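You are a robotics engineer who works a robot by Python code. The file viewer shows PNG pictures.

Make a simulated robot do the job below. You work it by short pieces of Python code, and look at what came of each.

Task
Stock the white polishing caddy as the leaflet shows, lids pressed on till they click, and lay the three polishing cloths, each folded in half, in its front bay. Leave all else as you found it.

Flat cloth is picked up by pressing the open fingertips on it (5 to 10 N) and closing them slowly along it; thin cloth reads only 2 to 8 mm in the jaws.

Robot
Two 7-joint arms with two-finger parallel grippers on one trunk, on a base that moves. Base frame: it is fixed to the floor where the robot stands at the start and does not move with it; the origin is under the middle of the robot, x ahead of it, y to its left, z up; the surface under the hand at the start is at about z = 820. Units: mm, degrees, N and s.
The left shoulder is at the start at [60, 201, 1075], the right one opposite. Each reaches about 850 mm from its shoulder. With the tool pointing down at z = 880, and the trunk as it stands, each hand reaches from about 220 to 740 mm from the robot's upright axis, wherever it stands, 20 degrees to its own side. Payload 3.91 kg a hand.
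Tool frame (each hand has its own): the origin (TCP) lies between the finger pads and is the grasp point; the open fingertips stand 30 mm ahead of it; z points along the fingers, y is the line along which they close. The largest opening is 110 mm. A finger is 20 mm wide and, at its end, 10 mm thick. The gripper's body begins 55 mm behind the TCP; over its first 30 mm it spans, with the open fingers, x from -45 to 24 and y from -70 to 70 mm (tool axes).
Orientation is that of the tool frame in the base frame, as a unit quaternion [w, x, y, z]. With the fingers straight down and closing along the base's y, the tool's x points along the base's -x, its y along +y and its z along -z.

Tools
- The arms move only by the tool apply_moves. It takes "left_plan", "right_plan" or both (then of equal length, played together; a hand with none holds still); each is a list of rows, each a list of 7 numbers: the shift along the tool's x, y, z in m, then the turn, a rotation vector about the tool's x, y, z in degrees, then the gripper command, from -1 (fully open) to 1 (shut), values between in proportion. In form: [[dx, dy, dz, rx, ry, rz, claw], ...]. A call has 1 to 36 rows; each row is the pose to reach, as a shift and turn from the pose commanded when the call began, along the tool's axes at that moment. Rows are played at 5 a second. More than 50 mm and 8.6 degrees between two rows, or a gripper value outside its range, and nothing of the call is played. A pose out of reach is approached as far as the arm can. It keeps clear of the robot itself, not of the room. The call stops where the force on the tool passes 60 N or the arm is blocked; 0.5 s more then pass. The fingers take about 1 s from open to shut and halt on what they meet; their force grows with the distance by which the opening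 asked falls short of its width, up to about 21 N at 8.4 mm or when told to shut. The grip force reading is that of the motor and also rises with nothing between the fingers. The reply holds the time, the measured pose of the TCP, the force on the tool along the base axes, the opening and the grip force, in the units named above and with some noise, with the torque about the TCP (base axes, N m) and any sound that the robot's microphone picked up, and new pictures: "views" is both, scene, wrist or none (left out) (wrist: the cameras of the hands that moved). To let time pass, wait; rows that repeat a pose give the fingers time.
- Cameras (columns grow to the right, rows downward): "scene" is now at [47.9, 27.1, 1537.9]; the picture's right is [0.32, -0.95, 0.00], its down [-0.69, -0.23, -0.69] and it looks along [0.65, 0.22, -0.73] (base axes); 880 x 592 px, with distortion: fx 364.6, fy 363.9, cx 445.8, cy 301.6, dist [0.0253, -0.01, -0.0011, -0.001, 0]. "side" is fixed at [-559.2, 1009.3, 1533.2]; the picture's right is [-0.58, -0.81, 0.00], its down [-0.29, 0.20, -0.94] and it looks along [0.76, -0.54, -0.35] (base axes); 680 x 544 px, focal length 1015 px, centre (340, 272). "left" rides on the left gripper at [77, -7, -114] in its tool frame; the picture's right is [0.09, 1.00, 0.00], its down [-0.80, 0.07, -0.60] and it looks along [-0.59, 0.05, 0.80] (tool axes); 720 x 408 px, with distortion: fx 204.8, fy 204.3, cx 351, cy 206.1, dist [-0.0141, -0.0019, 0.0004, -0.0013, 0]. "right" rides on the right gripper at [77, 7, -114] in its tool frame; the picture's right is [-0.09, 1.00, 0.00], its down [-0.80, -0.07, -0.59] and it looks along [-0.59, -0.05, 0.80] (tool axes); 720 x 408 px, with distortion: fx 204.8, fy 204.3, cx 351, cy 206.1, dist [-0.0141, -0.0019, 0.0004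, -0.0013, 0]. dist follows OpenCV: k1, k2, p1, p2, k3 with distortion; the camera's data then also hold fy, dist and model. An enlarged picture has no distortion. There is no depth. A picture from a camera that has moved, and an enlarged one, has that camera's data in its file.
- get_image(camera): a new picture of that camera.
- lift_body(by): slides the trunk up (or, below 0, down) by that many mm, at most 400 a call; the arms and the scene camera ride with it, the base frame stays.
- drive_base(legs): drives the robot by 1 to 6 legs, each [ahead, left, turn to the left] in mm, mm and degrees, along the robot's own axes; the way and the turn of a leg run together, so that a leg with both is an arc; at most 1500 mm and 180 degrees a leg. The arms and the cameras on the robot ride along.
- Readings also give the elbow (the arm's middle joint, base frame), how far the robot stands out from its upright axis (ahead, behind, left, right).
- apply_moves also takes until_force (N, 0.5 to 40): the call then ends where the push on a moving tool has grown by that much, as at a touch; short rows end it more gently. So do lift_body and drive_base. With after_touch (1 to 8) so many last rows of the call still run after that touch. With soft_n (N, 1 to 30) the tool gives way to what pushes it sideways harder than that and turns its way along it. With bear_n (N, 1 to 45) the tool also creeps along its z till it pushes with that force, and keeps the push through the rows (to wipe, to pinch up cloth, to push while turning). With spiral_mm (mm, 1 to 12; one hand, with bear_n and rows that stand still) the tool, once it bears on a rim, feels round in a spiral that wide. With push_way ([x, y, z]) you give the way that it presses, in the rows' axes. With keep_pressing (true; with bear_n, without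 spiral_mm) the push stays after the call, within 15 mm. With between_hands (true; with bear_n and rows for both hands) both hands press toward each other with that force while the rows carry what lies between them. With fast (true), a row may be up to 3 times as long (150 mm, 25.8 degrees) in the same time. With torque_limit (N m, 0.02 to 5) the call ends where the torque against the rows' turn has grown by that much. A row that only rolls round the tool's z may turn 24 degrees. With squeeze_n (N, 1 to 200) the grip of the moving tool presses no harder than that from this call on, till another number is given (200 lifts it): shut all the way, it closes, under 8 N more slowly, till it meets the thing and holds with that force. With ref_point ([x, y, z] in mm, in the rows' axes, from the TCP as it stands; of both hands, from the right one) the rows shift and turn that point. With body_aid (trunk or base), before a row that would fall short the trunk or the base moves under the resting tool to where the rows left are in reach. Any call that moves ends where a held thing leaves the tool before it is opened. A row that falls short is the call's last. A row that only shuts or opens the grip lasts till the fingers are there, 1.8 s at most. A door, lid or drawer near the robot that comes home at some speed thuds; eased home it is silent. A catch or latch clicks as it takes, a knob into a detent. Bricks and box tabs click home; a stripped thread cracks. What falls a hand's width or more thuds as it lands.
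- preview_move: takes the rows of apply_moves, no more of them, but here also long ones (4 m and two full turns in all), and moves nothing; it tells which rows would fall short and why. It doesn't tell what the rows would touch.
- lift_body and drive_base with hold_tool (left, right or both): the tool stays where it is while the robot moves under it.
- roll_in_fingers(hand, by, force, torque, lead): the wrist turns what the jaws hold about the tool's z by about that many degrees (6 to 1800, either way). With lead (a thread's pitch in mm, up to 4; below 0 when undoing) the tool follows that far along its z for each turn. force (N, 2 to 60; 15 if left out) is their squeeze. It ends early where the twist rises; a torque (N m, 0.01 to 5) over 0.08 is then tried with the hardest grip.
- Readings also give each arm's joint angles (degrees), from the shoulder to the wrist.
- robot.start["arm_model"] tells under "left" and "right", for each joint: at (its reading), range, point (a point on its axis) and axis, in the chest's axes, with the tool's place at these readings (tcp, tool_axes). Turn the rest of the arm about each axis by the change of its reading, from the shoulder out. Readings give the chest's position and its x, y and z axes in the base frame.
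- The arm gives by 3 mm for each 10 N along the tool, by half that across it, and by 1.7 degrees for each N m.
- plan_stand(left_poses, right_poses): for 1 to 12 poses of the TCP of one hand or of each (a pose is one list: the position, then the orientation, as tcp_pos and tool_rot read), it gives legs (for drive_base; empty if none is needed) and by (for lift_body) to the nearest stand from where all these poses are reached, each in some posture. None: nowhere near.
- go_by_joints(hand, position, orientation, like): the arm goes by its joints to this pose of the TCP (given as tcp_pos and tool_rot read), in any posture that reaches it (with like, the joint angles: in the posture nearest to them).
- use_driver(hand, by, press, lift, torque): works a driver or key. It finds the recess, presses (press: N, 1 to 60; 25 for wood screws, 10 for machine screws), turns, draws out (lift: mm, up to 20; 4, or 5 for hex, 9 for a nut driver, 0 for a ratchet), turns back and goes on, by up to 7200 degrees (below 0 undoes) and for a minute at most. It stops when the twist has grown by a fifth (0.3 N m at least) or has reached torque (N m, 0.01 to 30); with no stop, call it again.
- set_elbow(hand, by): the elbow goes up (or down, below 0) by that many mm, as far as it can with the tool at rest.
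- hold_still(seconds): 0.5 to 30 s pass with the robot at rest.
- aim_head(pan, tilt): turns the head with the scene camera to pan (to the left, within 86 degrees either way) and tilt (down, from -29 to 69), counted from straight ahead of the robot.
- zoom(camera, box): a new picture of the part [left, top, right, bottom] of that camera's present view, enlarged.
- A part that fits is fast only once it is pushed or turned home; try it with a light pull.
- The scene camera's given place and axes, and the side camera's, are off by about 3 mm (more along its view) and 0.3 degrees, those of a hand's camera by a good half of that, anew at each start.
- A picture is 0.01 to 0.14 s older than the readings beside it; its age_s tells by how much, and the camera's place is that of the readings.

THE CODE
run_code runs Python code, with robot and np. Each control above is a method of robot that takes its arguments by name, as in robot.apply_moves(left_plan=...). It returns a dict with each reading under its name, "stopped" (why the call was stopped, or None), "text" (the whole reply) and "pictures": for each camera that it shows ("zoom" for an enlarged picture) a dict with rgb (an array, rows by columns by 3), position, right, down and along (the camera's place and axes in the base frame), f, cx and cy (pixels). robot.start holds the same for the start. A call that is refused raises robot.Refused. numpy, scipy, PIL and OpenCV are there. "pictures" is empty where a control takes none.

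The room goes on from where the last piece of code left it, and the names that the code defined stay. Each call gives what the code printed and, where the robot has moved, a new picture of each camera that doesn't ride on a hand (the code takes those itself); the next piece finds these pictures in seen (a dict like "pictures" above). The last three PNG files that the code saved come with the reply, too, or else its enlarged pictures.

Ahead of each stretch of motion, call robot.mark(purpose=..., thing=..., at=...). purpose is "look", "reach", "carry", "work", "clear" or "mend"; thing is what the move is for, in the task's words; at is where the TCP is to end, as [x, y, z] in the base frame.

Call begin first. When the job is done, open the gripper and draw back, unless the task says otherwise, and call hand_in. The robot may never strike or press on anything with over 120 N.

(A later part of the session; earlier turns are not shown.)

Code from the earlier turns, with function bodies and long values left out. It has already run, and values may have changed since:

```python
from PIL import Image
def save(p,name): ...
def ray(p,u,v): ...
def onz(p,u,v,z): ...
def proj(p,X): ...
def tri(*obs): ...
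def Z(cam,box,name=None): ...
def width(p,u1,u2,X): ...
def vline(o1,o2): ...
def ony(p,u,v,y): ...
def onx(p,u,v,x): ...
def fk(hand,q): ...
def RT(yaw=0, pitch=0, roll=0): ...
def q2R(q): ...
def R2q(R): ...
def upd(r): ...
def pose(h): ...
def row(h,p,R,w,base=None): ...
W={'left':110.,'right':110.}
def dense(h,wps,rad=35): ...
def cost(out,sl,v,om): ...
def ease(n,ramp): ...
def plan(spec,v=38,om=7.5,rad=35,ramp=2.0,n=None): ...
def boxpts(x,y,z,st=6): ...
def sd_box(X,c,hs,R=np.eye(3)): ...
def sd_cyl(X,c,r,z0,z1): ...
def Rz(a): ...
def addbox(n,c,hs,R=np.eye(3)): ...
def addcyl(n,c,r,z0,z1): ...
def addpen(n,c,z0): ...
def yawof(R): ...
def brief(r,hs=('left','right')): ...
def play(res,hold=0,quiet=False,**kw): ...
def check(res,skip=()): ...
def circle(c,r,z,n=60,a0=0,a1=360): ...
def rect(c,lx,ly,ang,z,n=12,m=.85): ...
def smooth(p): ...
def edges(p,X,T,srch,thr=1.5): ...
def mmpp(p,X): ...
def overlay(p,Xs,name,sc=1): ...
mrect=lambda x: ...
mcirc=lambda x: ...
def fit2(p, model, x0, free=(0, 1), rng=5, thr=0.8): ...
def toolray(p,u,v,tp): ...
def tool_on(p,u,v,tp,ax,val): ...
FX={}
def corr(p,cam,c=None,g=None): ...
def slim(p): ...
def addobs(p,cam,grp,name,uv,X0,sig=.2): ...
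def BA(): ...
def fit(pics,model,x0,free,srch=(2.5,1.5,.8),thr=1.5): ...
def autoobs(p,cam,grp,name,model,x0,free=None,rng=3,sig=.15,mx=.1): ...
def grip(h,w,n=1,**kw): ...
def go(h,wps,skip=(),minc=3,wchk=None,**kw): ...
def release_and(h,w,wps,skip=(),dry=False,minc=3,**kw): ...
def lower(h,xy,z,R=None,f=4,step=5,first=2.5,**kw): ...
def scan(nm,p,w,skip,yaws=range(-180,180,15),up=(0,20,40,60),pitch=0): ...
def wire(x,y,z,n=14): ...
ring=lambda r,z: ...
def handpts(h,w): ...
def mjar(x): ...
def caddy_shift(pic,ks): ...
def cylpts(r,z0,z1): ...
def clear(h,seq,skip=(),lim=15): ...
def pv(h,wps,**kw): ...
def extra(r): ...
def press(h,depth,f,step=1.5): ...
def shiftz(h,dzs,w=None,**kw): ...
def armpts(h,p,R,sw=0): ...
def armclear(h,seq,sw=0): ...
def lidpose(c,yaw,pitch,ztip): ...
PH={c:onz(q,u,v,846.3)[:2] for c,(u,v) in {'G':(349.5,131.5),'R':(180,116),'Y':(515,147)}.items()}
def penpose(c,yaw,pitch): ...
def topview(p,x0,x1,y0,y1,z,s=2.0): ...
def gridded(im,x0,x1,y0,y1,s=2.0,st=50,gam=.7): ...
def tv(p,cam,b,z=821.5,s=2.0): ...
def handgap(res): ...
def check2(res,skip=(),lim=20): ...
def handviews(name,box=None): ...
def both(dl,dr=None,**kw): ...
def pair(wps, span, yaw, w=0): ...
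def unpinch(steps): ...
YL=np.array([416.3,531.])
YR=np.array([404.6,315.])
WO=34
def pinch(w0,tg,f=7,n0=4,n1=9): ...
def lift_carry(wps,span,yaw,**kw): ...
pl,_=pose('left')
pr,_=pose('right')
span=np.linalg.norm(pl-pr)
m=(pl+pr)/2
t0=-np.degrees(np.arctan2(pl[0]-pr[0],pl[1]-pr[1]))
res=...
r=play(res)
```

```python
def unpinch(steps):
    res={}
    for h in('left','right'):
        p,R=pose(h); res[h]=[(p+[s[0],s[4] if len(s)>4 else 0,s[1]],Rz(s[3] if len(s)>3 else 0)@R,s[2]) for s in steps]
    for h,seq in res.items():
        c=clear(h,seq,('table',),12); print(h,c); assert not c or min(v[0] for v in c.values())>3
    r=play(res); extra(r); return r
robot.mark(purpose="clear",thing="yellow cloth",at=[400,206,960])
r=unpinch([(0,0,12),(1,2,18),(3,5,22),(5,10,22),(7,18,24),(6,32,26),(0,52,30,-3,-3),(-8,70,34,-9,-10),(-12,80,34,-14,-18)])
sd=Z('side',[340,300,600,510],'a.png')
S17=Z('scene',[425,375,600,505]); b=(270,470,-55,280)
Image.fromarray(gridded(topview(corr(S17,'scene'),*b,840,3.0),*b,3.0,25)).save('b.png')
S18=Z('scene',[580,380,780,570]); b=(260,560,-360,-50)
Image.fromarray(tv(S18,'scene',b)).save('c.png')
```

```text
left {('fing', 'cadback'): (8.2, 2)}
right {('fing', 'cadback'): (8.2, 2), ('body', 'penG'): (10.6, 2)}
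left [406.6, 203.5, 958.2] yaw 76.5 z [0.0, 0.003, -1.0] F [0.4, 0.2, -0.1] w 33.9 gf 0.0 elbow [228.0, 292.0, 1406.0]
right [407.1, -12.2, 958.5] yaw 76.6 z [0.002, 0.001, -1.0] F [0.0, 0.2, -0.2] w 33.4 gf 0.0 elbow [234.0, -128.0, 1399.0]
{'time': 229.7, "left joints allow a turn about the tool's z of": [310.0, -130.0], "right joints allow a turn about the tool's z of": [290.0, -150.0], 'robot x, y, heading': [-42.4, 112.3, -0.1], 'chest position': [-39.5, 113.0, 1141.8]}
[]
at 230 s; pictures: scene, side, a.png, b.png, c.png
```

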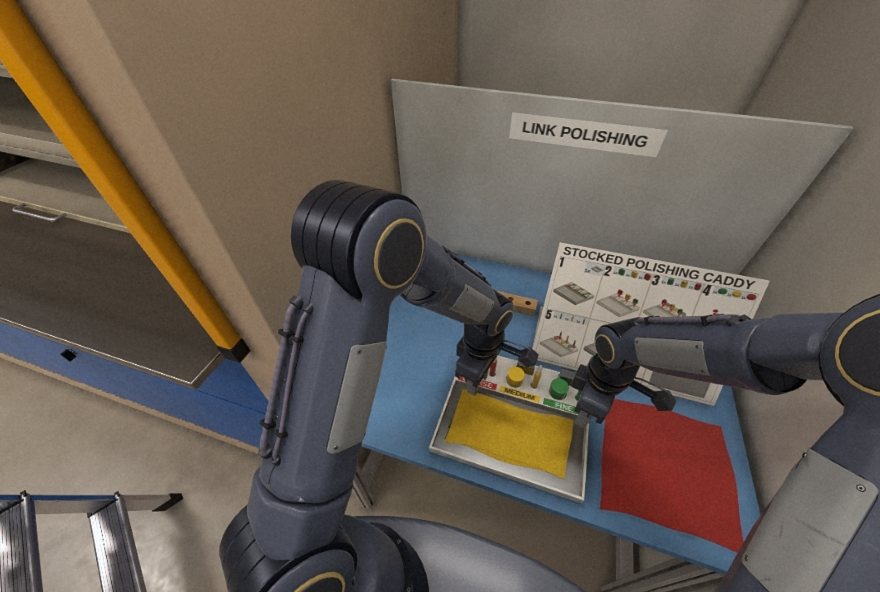

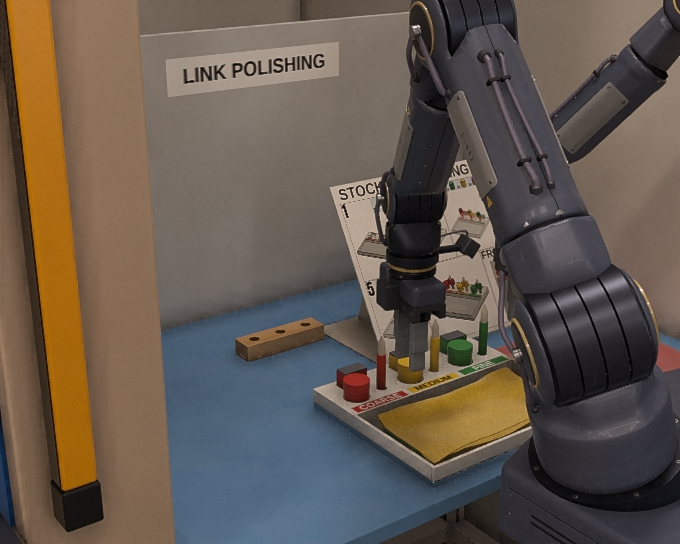

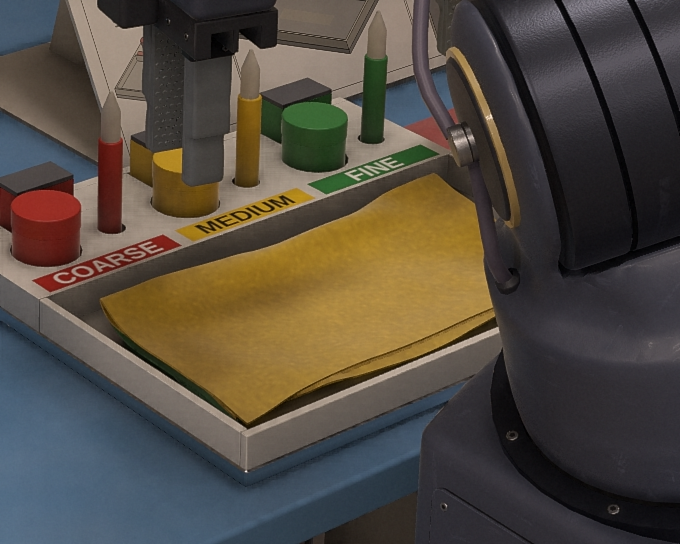

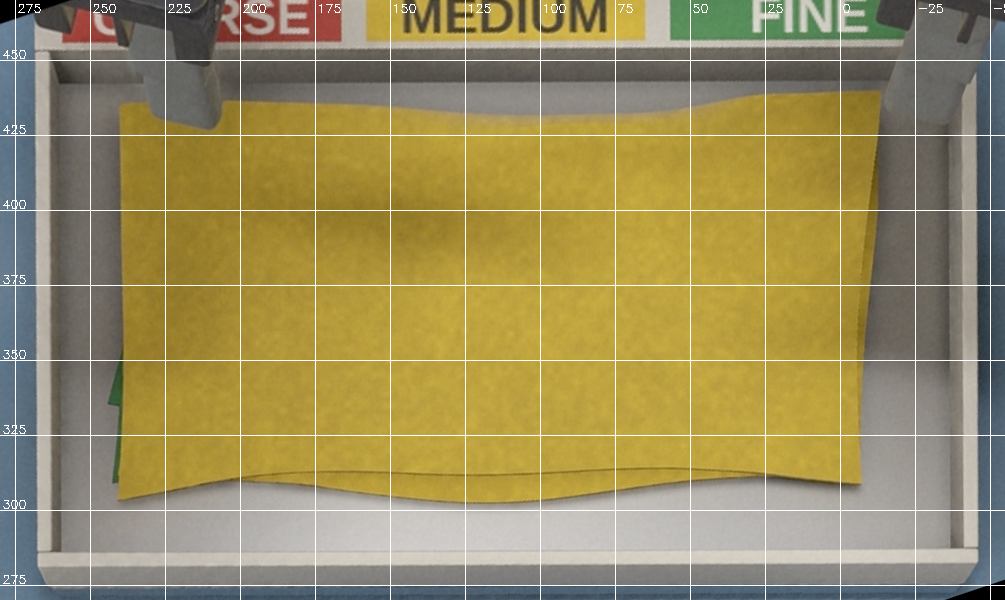

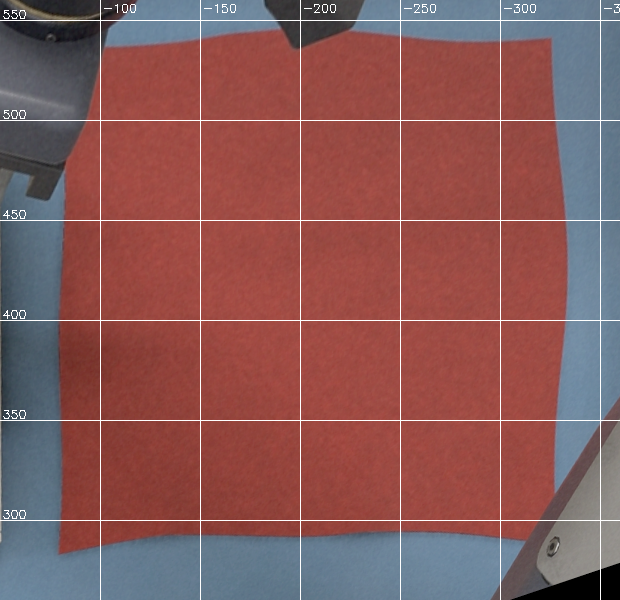

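```python
RL=np.array([411,-99.]); RR_=np.array([415.3,-310.]); yr=-88.8; WO=34
addbox('wallR',[500,-475,1000],[1500,100,1000]); addbox('cloths',[370,113,840],[68,128,12])
res=plan({'left':[([400,60,955],RT(-5),WO),([RL[0],RL[1]+25,935],RT(-75),WO),([RL[0],RL[1],895],RT(yr),WO),([RL[0],RL[1],856],RT(yr),WO)],
          'right':[([402,-155,955],RT(-5),WO),([RR_[0],RR_[1]+25,935],RT(-75),WO),([RR_[0],RR_[1],895],RT(yr),WO),([RR_[0],RR_[1],856],RT(yr),WO)]},v=30,om=8,rad=[50,22,15],ramp=2)
ok=check2(res,('table',)); print(armclear('right',res['right'],12))
assert ok and armclear('right',res['right'],12)[0]>10
robot.mark(purpose="reach",thing="red cloth",at=[RL[0],RL[1],851])
r=play(res)
HL,HR=handviews('a.png')
```

```text
left 25 {} arm (224.3, 'leaflet', 24) (188.6, 'wallL', 0)
right 25 {('body', 'wallR'): (19.2, 24), ('wrist', 'wallR'): (13.3, 23)} arm (21.0, 'wallR', 23) (-1.7, 'wallR', 24)
gap (51.9, 19, 'hand')
every row is in reach
(21.0, 'wallR', 23)
left [409.4, -100.7, 856.9] yaw -89.2 z [0.0, -0.003, -1.0] F [0.5, 0.2, 0.0] w 33.9 gf 0.0 elbow [305.0, 153.0, 1218.0]
right [414.9, -310.2, 856.8] yaw -89.0 z [0.001, -0.001, -1.0] F [0.0, 0.0, -0.3] w 33.4 gf 0.1 elbow [285.0, -189.0, 1323.0]
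{'time': 235.6, "left joints allow a turn about the tool's z of": [150.0, -230.0], "right joints allow a turn about the tool's z of": [150.0, -270.0], 'robot x, y, heading': [-42.4, 112.3, -0.1], 'chest position': [-39.1, 111.6, 1141.8]}
at 236 s; pictures: scene, side, a.png
```

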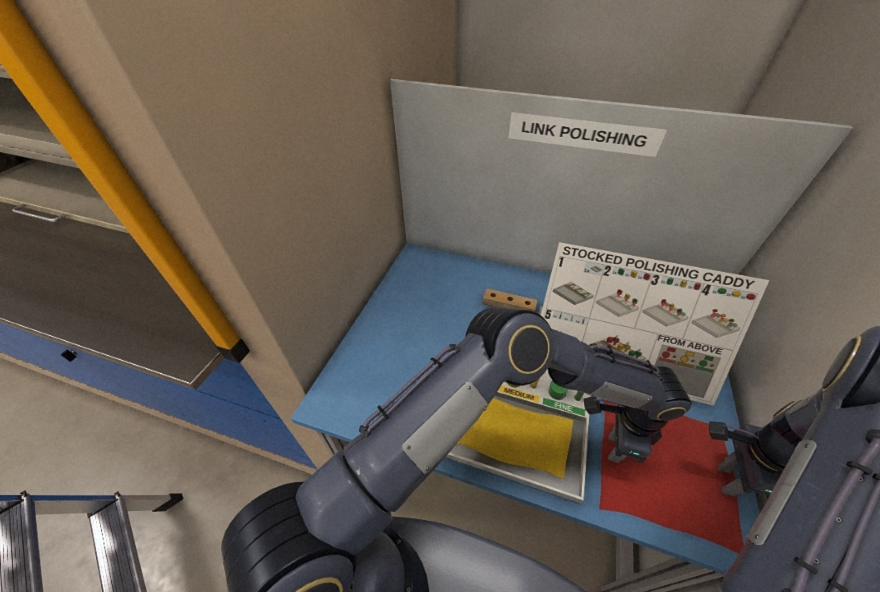

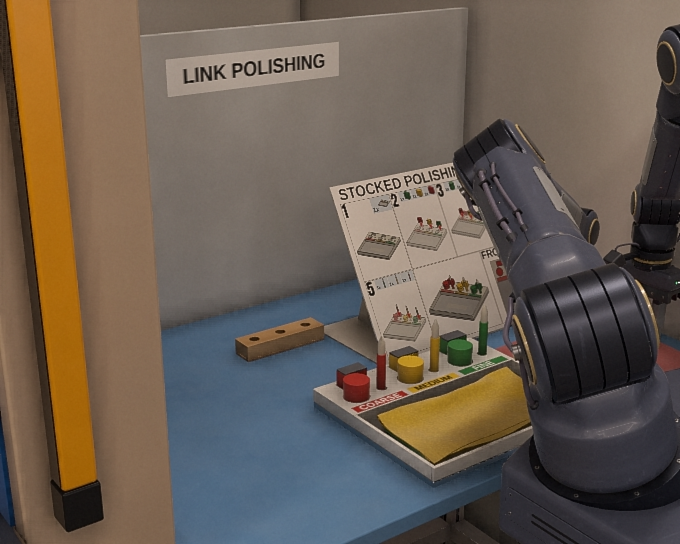

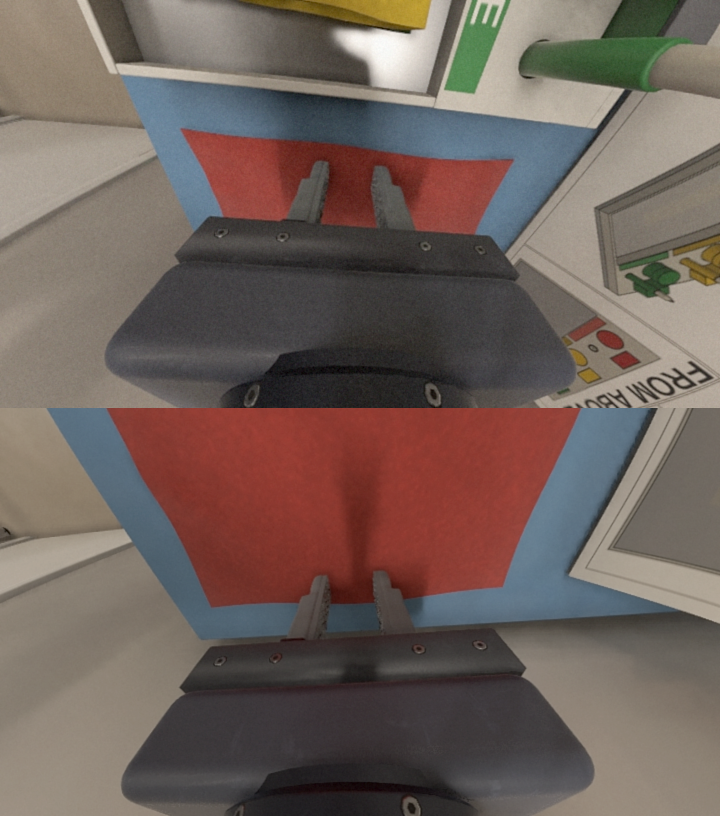

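```python
robot.mark(purpose="work",thing="red cloth",at=[RL[0],RL[1],851])
r=pinch(WO,{'left':RL,'right':RR_},n1=7)
handviews('a.png',[170,40,530,240]); Z('scene',[580,380,780,570],'c.png');
```

```text
left [411.5, -99.1, 851.8] yaw -89.0 z [0.004, -0.007, -1.0] F [1.0, -0.5, 5.7] w 2.4 gf 21.5 elbow [306.0, 153.0, 1215.0]
right [414.9, -310.7, 851.1] yaw -89.0 z [-0.004, -0.007, -1.0] F [-2.3, 0.6, 9.6] w 2.6 gf 21.2 elbow [289.0, -189.0, 1317.0]
{'time': 240.4, "left joints allow a turn about the tool's z of": [150.0, -230.0], "right joints allow a turn about the tool's z of": [150.0, -270.0], 'robot x, y, heading': [-42.4, 112.3, -0.1], 'chest position': [-40.0, 112.1, 1141.9]}
['left_mean force: [0.43, 0.36, 6.65]', 'right_mean force: [-0.42, 0.57, 6.46]']
at 240 s; pictures: scene, side, a.png, c.png
```

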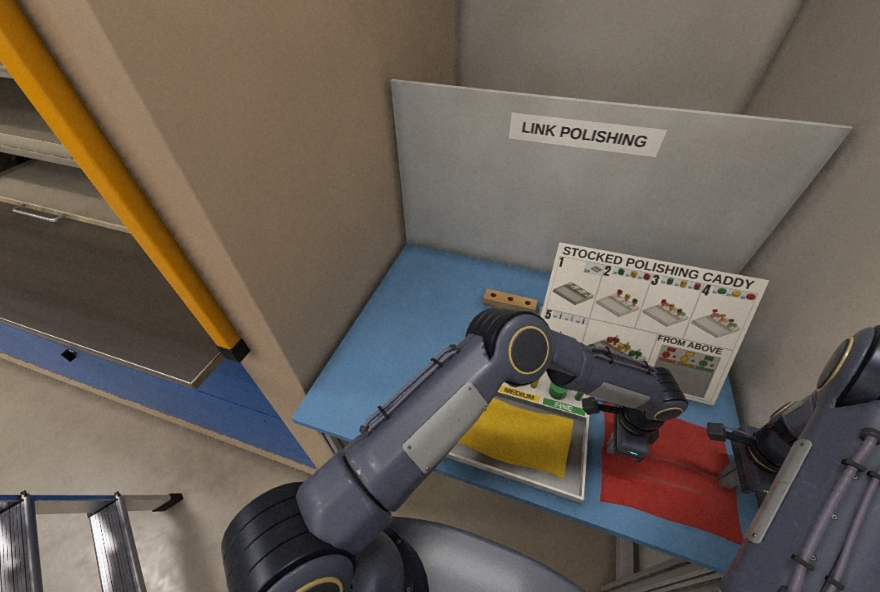

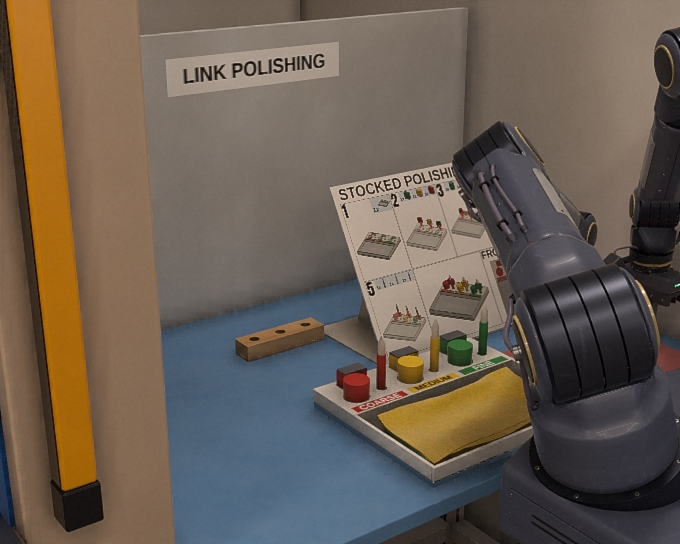

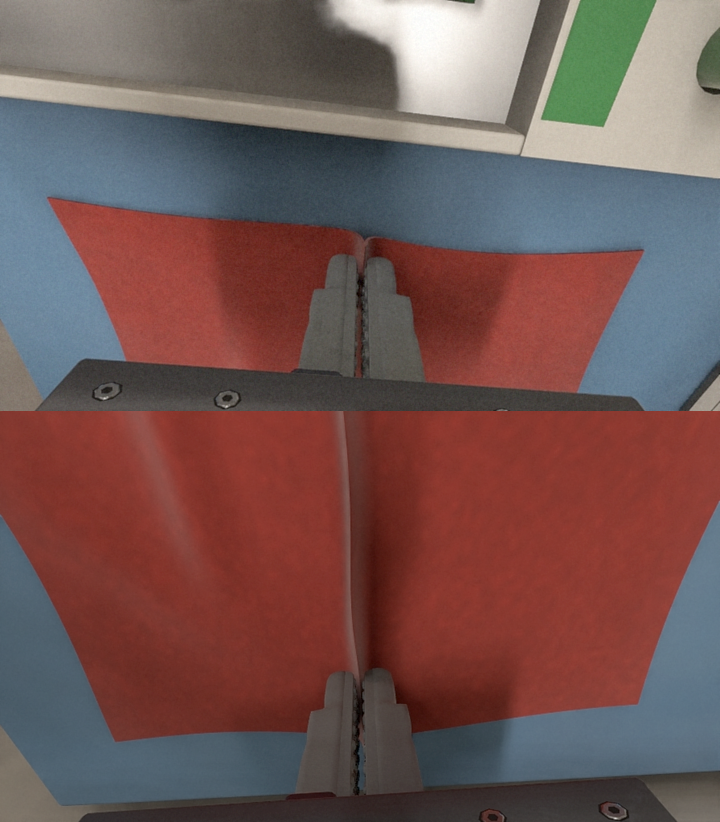

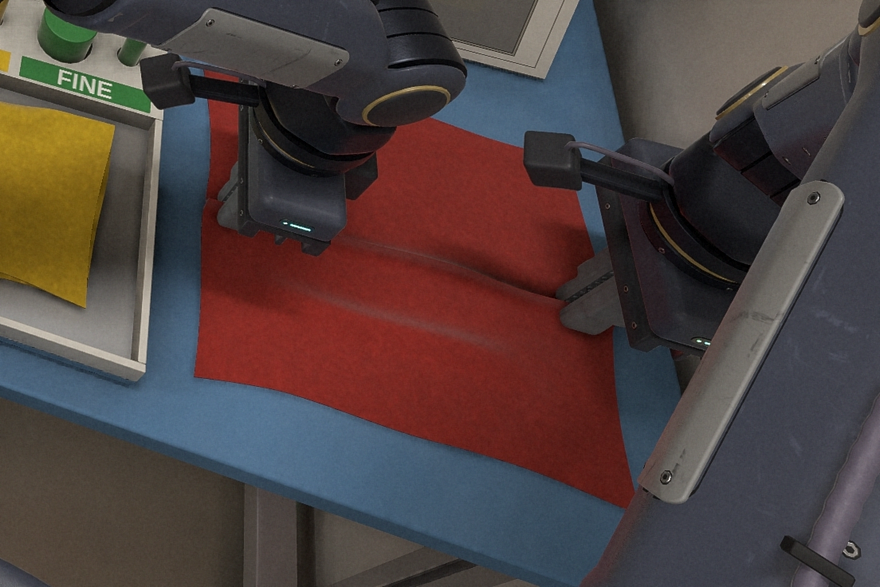

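```python
pl,_=pose('left'); pr,_=pose('right'); span=np.linalg.norm(pl-pr); m=(pl+pr)/2; t0=-np.degrees(np.arctan2(pl[0]-pr[0],pl[1]-pr[1])); print(span,m,t0)
res=lift_carry([(m[0],m[1]+6,1022,t0),(335,-130,1024,.6),(272,75,1022,.3),(262,114,992,.25)],span,-90,v=24,rad=[25,50,25],ramp=4)
assert check2(res,('table',))
robot.mark(purpose="carry",thing="red cloth",at=[416,220,884])
r=play(res); extra(r)
sd=Z('side',[380,300,640,510],'a.png'); handviews('b.png',[170,40,530,240]); Z('scene',[410,380,620,540],'c.png');
```

```text
211.62847161948696 [ 413.2  -204.9   851.45] 0.9205523998857965
span 211.62847161948696 212.11243593323715
left 28 {} arm (222.7, 'leaflet', 0) (196.3, 'wallL', 27)
right 28 {('body', 'wallR'): (19.1, 1), ('wrist', 'wallR'): (14.1, 1)} arm (21.8, 'wallR', 1) (-2.5, 'wallR', 0)
gap (60.4, 0, 'hand')
every row is in reach
left [261.8, 220.8, 990.4] yaw -89.6 z [-0.007, 0.004, -1.0] F [0.4, -0.9, 0.1] w 2.4 gf 20.8 elbow [176.0, 414.0, 1425.0]
right [261.0, 7.7, 989.9] yaw -89.5 z [0.003, 0.006, -1.0] F [0.0, 1.3, -0.7] w 2.6 gf 21.0 elbow [102.0, -25.0, 1464.0]
{'time': 247.0, "left joints allow a turn about the tool's z of": [170.0, -290.0], "right joints allow a turn about the tool's z of": [120.0, -350.0], 'robot x, y, heading': [-42.4, 112.3, -0.1], 'chest position': [-40.3, 113.6, 1142.5]}
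[]
at 247 s; pictures: scene, side, a.png, b.png, c.png
```

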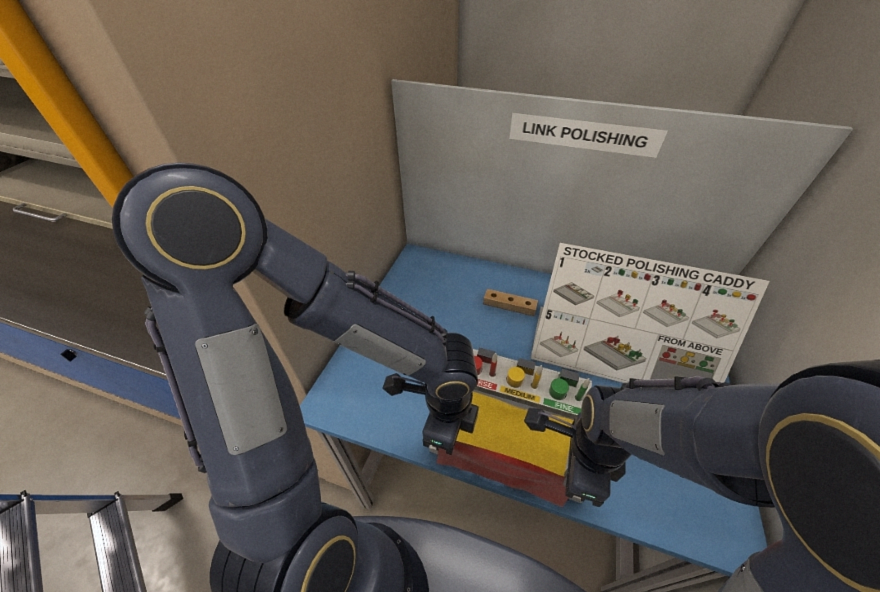

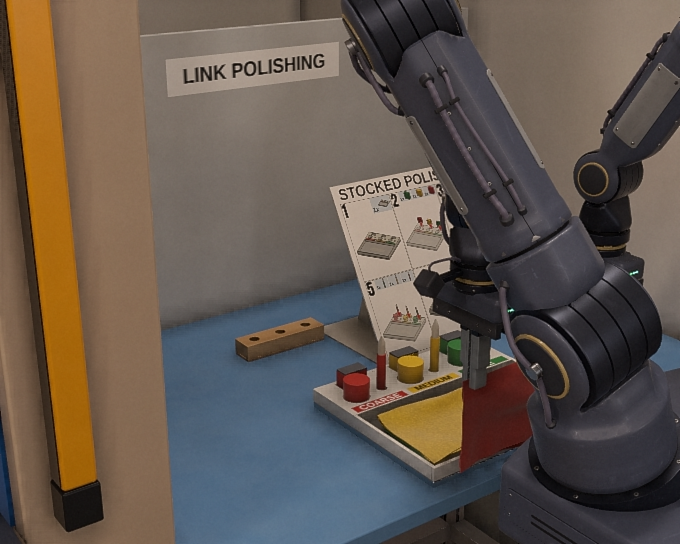

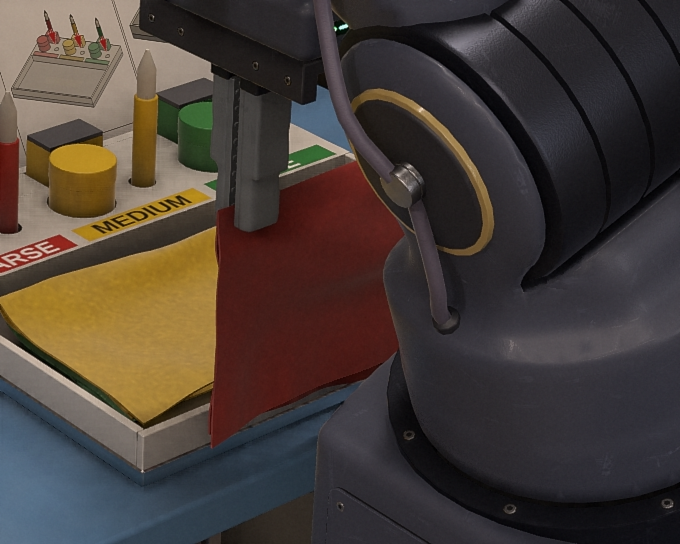

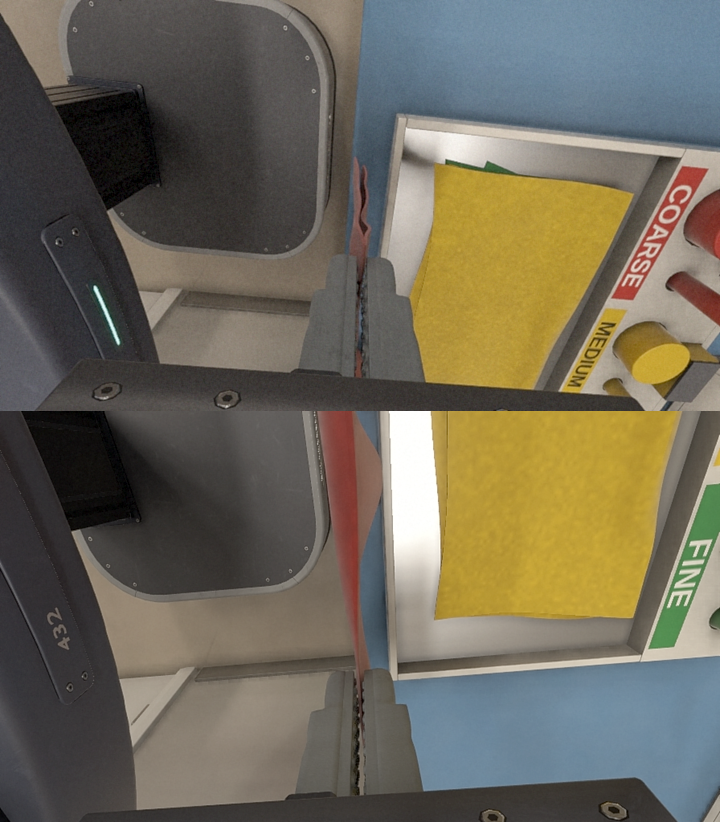

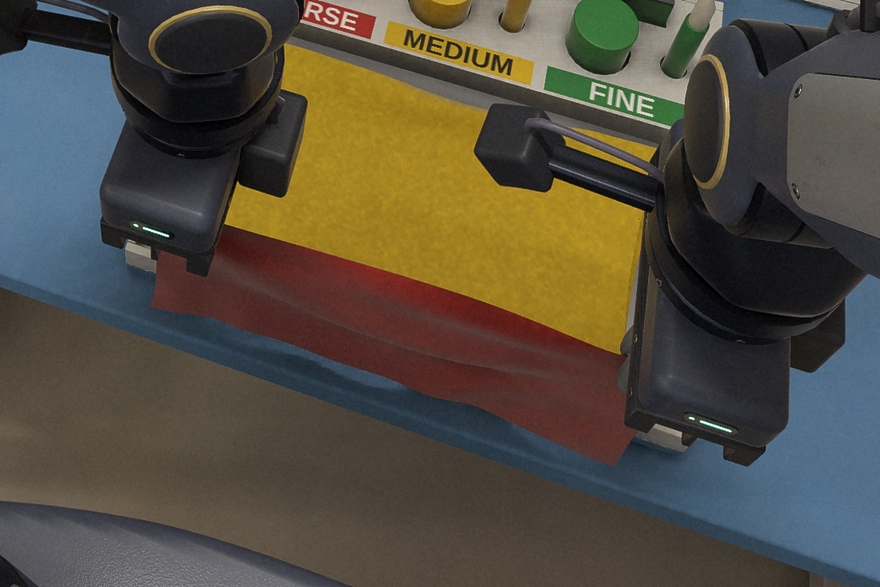

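```python
res=plan(pair([(270,114,979,.25),(320,114,961,.25),(374,114,925,.25),(403,114,901,.25),(417,114,884,.25)],span,-90),v=14,rad=[8,25,20,10],ramp=2.5)
assert check2(res,('table','cloths'),lim=25)
r=play(res); extra(r)
sd=Z('side',[340,300,600,510],'a.png'); handviews('b.png',[100,40,550,280]); Z('scene',[410,350,620,520],'c.png');
```

```text
left 17 {('body', 'penR'): (17.7, 16), ('fing', 'cadback'): (23.8, 16)} arm (254.3, 'leaflet', 16) (176.9, 'wallL', 10)
right 17 {('body', 'penG'): (14.4, 16), ('fing', 'cadback'): (22.9, 16)} arm (220.3, 'wallR', 16) (145.0, 'wallR', 0)
gap (60.8, 16, 'hand')
every row is in reach
left [416.8, 219.6, 884.7] yaw -90.1 z [0.001, -0.004, -1.0] F [0.4, 0.0, 0.1] w 2.4 gf 21.1 elbow [294.0, 395.0, 1320.0]
right [417.9, 7.8, 884.2] yaw -89.8 z [-0.003, -0.0, -1.0] F [0.1, 0.4, 0.0] w 2.6 gf 21.0 elbow [258.0, 9.0, 1360.0]
{'time': 251.3, "left joints allow a turn about the tool's z of": [150.0, -290.0], "right joints allow a turn about the tool's z of": [120.0, -320.0], 'robot x, y, heading': [-42.4, 112.3, -0.1], 'chest position': [-39.2, 113.7, 1142.1]}
[]
at 251 s; pictures: scene, side, a.png, b.png, c.png
```

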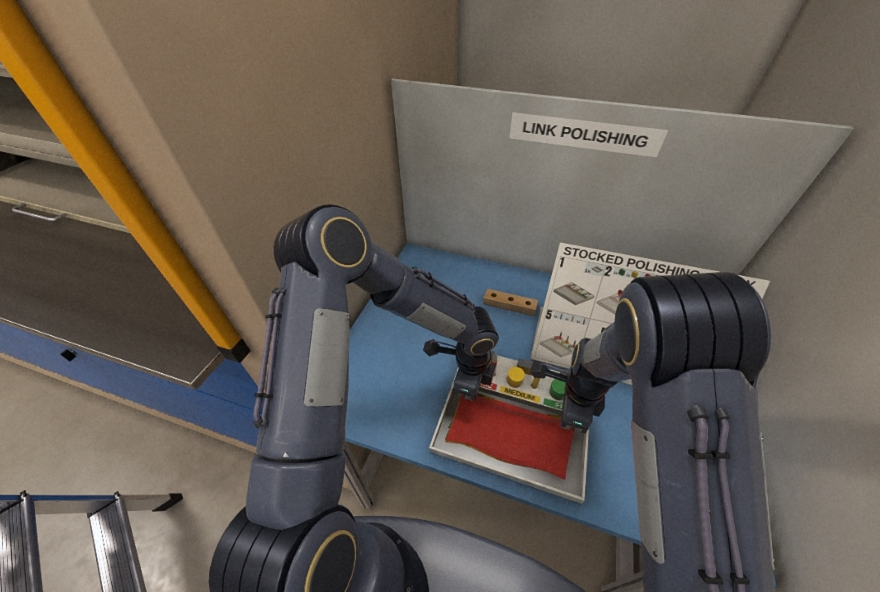

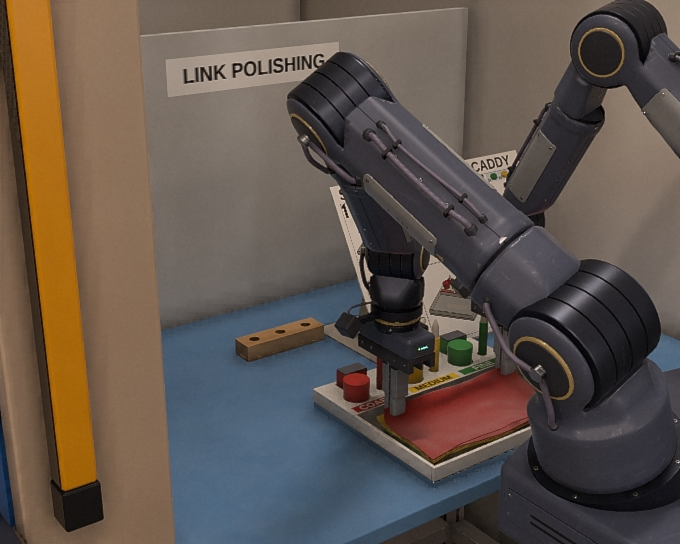

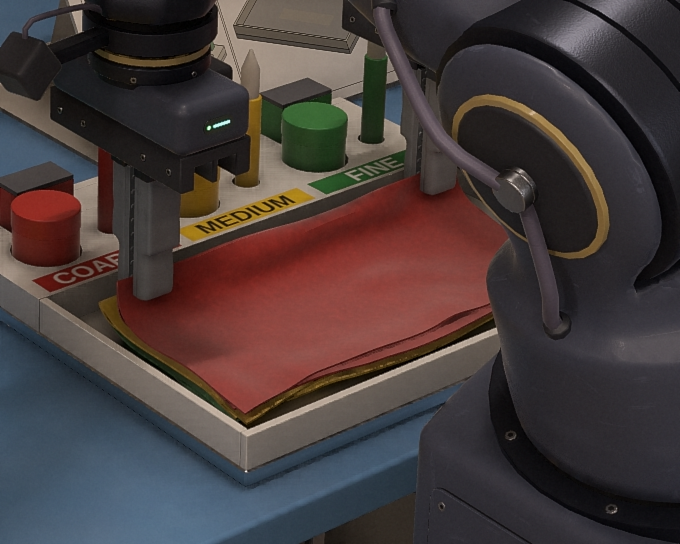

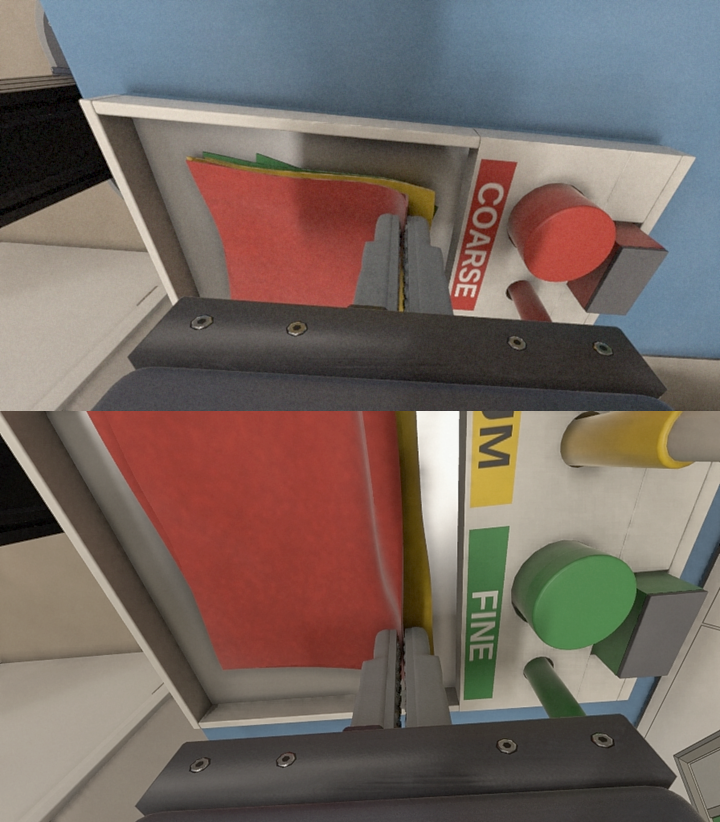

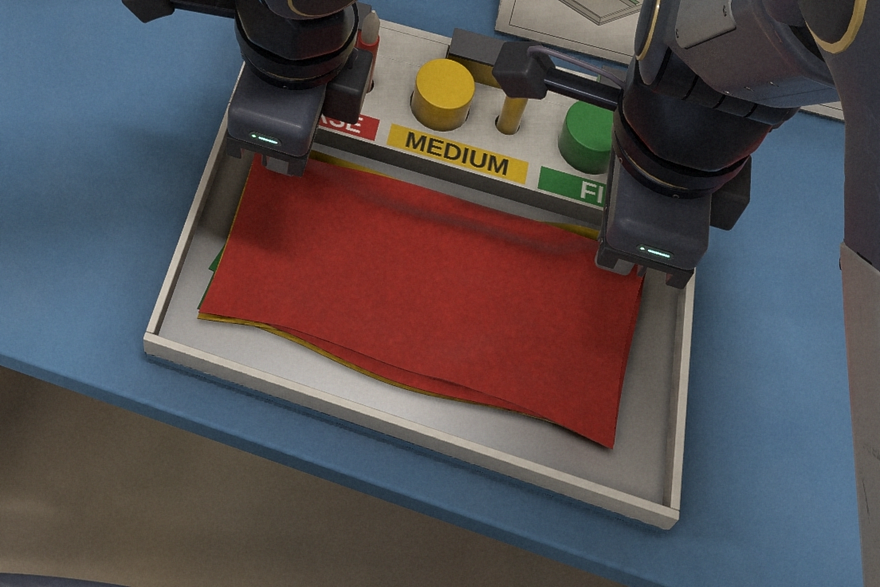

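```python
steps=[(0,0,12,0),(1,2,18,0),(3,5,22,0),(5,10,22,0),(7,18,24,0),(6,32,26,0),(0,54,34,3),(-10,80,50,12),(-22,106,68,28),(-34,128,86,48),(-44,144,100,66),(-50,153,110,77),(-52,156,110,80)]
res={}
for h,sg in(('left',1),('right',-1)):
    p,R=pose(h); res[h]=[(p+[dx,sg*dy,dz],R,w) for dx,dz,w,dy in steps]
assert check2(res,('table','cloths'),lim=12)
robot.mark(purpose="clear",thing="red cloth",at=[365,300,1040])
r=play(res); extra(r)
sd=Z('side',[305,295,545,490],'a.png')
S19=Z('scene',[420,335,610,510],'b.png'); b=(270,470,-55,280)
Image.fromarray(gridded(topview(corr(S19,'scene'),*b,845,3.0),*b,3.0,25)).save('c.png')
```

```text
left 13 {} arm (252.8, 'wallL', 12) (168.3, 'wallL', 8)
right 13 {} arm (220.4, 'wallR', 12) (112.8, 'wallR', 12)
gap (61.2, 0, 'hand')
every row is in reach
left [363.9, 297.9, 1041.1] yaw -90.2 z [0.006, -0.003, -1.0] F [0.4, 0.1, -0.1] w 109.4 gf 0.0 elbow [152.0, 453.0, 1420.0]
right [365.5, -72.4, 1039.6] yaw -89.8 z [0.0, -0.006, -1.0] F [0.0, 0.4, -0.3] w 110.1 gf 0.2 elbow [136.0, -67.0, 1458.0]
{'time': 254.7, "left joints allow a turn about the tool's z of": [140.0, -310.0], "right joints allow a turn about the tool's z of": [140.0, -300.0], 'robot x, y, heading': [-42.4, 112.3, -0.1], 'chest position': [-40.0, 113.7, 1142.1]}
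[]
at 255 s; pictures: scene, side, a.png, b.png, c.png
```

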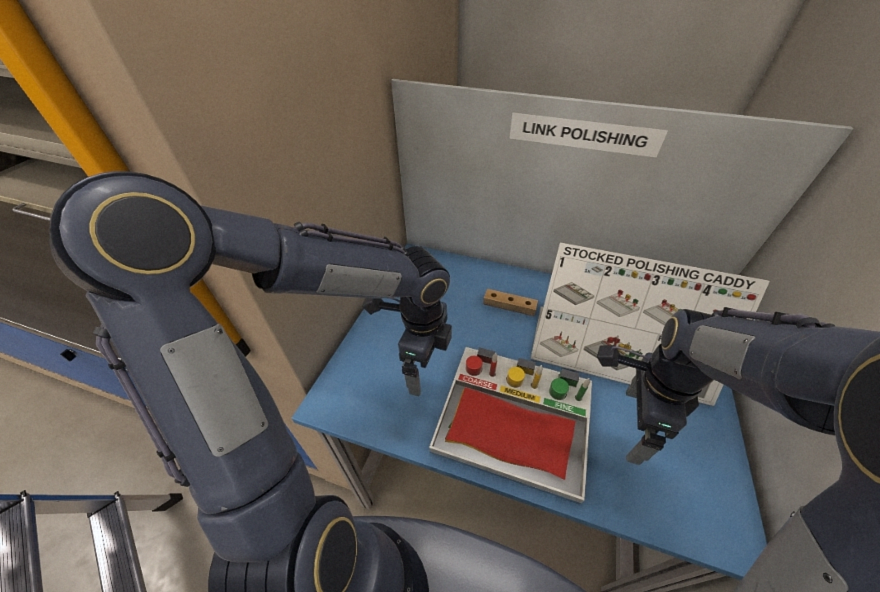

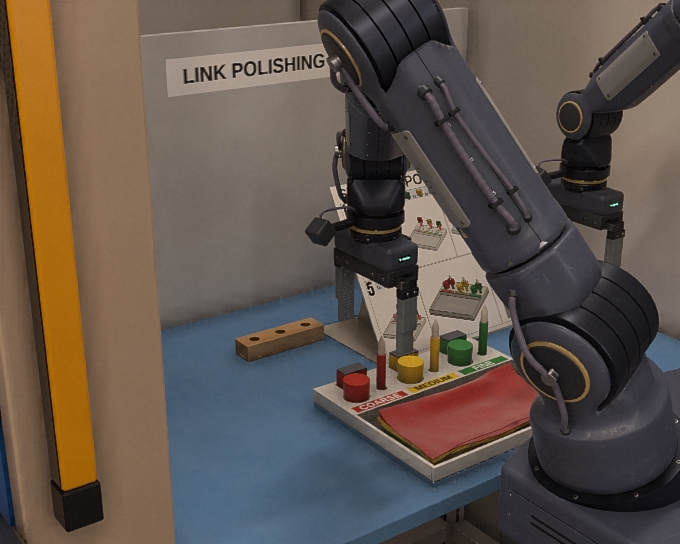

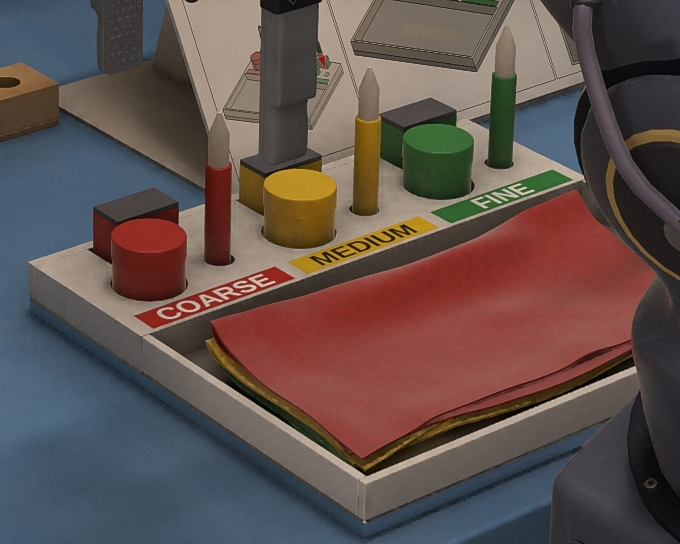

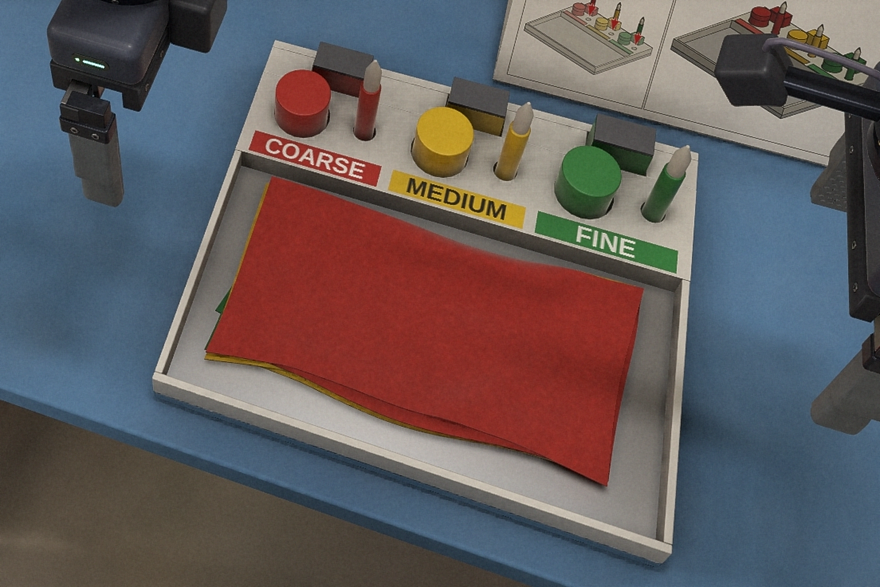

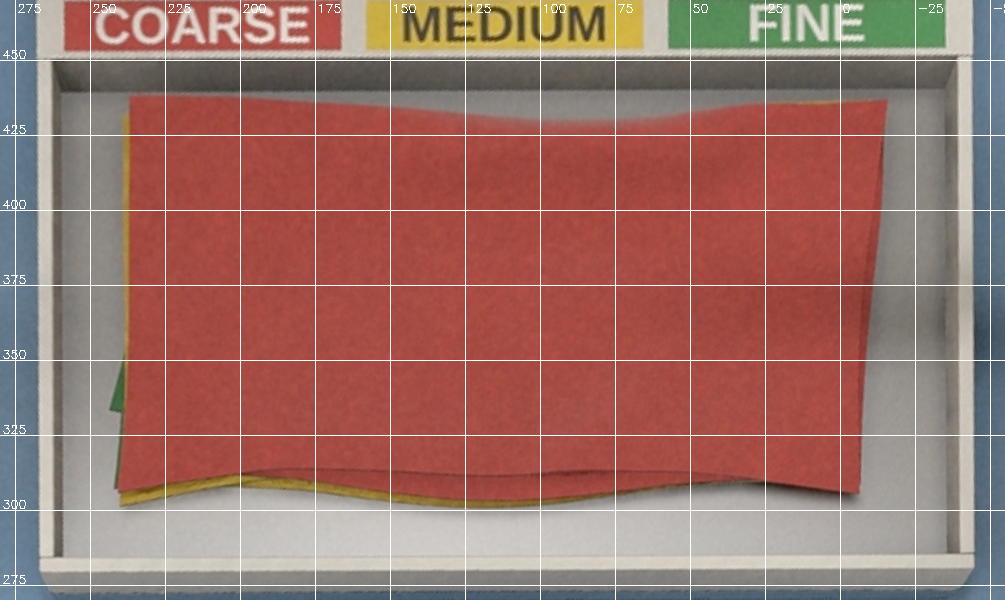

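```python
a=Z('side',[332,335,445,412]); Image.fromarray((255*(a['rgb']/255.)**.65).astype(np.uint8)).save('a.png')
b2=Z('side',[405,298,505,378]); Image.fromarray((255*(b2['rgb']/255.)**.65).astype(np.uint8)).save('b.png')
qs=corr(S19,'scene')
for c,pic in zip('RYG',(a,a,b2)):
    x1,e1,_=fit2(qs,mcirc,list(FX['hj'+c][:2])+[877.5,19.3],(0,1),rng=2.5); x2,e2,_=fit2(corr(pic,'side'),mcirc,list(FX['hj'+c][:2])+[877.5,19.3],(0,1),rng=4)
    print(c,tri((qs,*proj(qs,x1[:3])[0]),(corr(pic,'side'),*proj(corr(pic,'side'),x2[:3])[0])),round(e1,2),round(e2,2))
sc=corr(robot.get_image(camera='scene')['pictures']['scene'],'scene')
print('leaflet corners now expected at',proj(sc,[[733.5,105.3,1084],[581,103,828]]),'rack',proj(sc,[FX['holeY'],FX['holeR']]))
z=Z('scene',[470,230,640,370]); overlay(corr(z,'scene'),[circle([733.5,105.3],3,1084,12)[0],circle([581,103],3,828,12)[0],circle(PH['Y'],9,846.3,20)[0],circle(PH['R'],9,846.3,20)[0]],'c.png')
```

```text
R (array([490.63, 230.7 , 876.86]), [0.2, 0.2]) 0.09 0.11
Y (array([491.63, 129.89, 876.82]), [0.2, 0.2]) 0.11 0.13
G (array([492.55,  30.87, 876.68]), [0.2, 0.2]) 0.13 0.09
leaflet corners now expected at [[559.98 242.74]
 [530.84 358.42]] rack [[493.7  295.23]
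 [528.05 303.19]]
at 255 s; pictures: a.png, b.png, c.png
```

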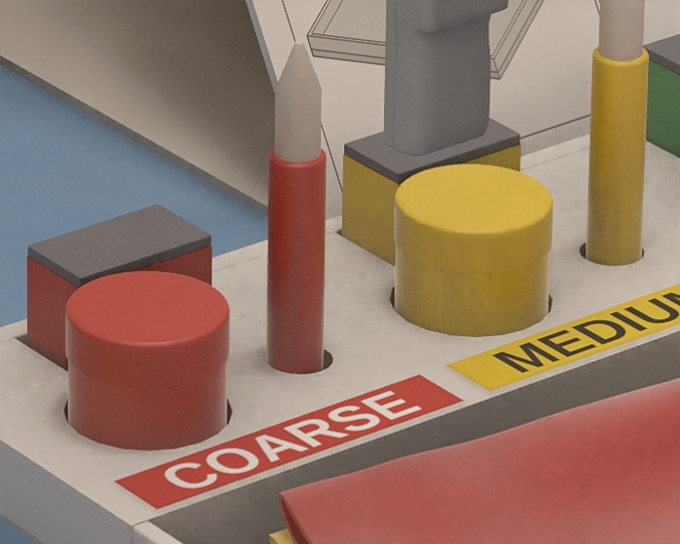

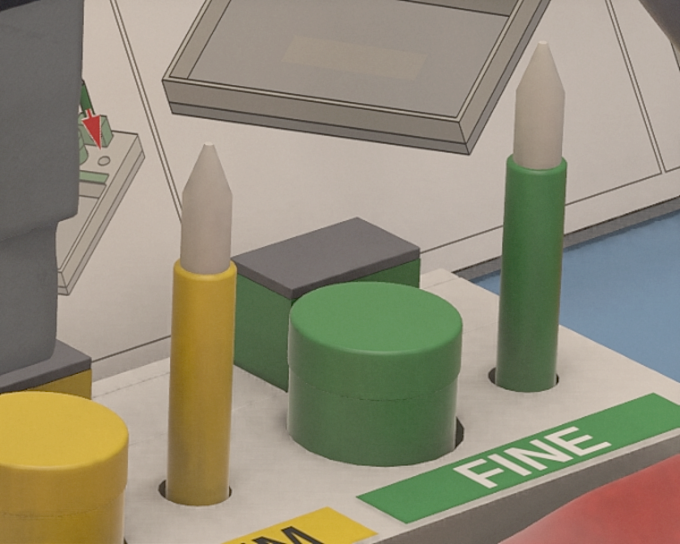

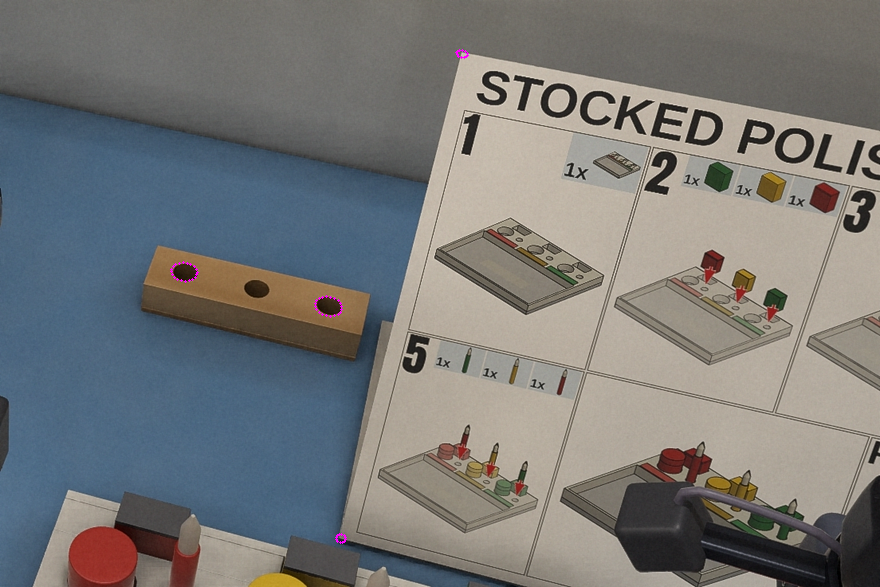

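Request:
hand_in()

```text
Handed in.
```

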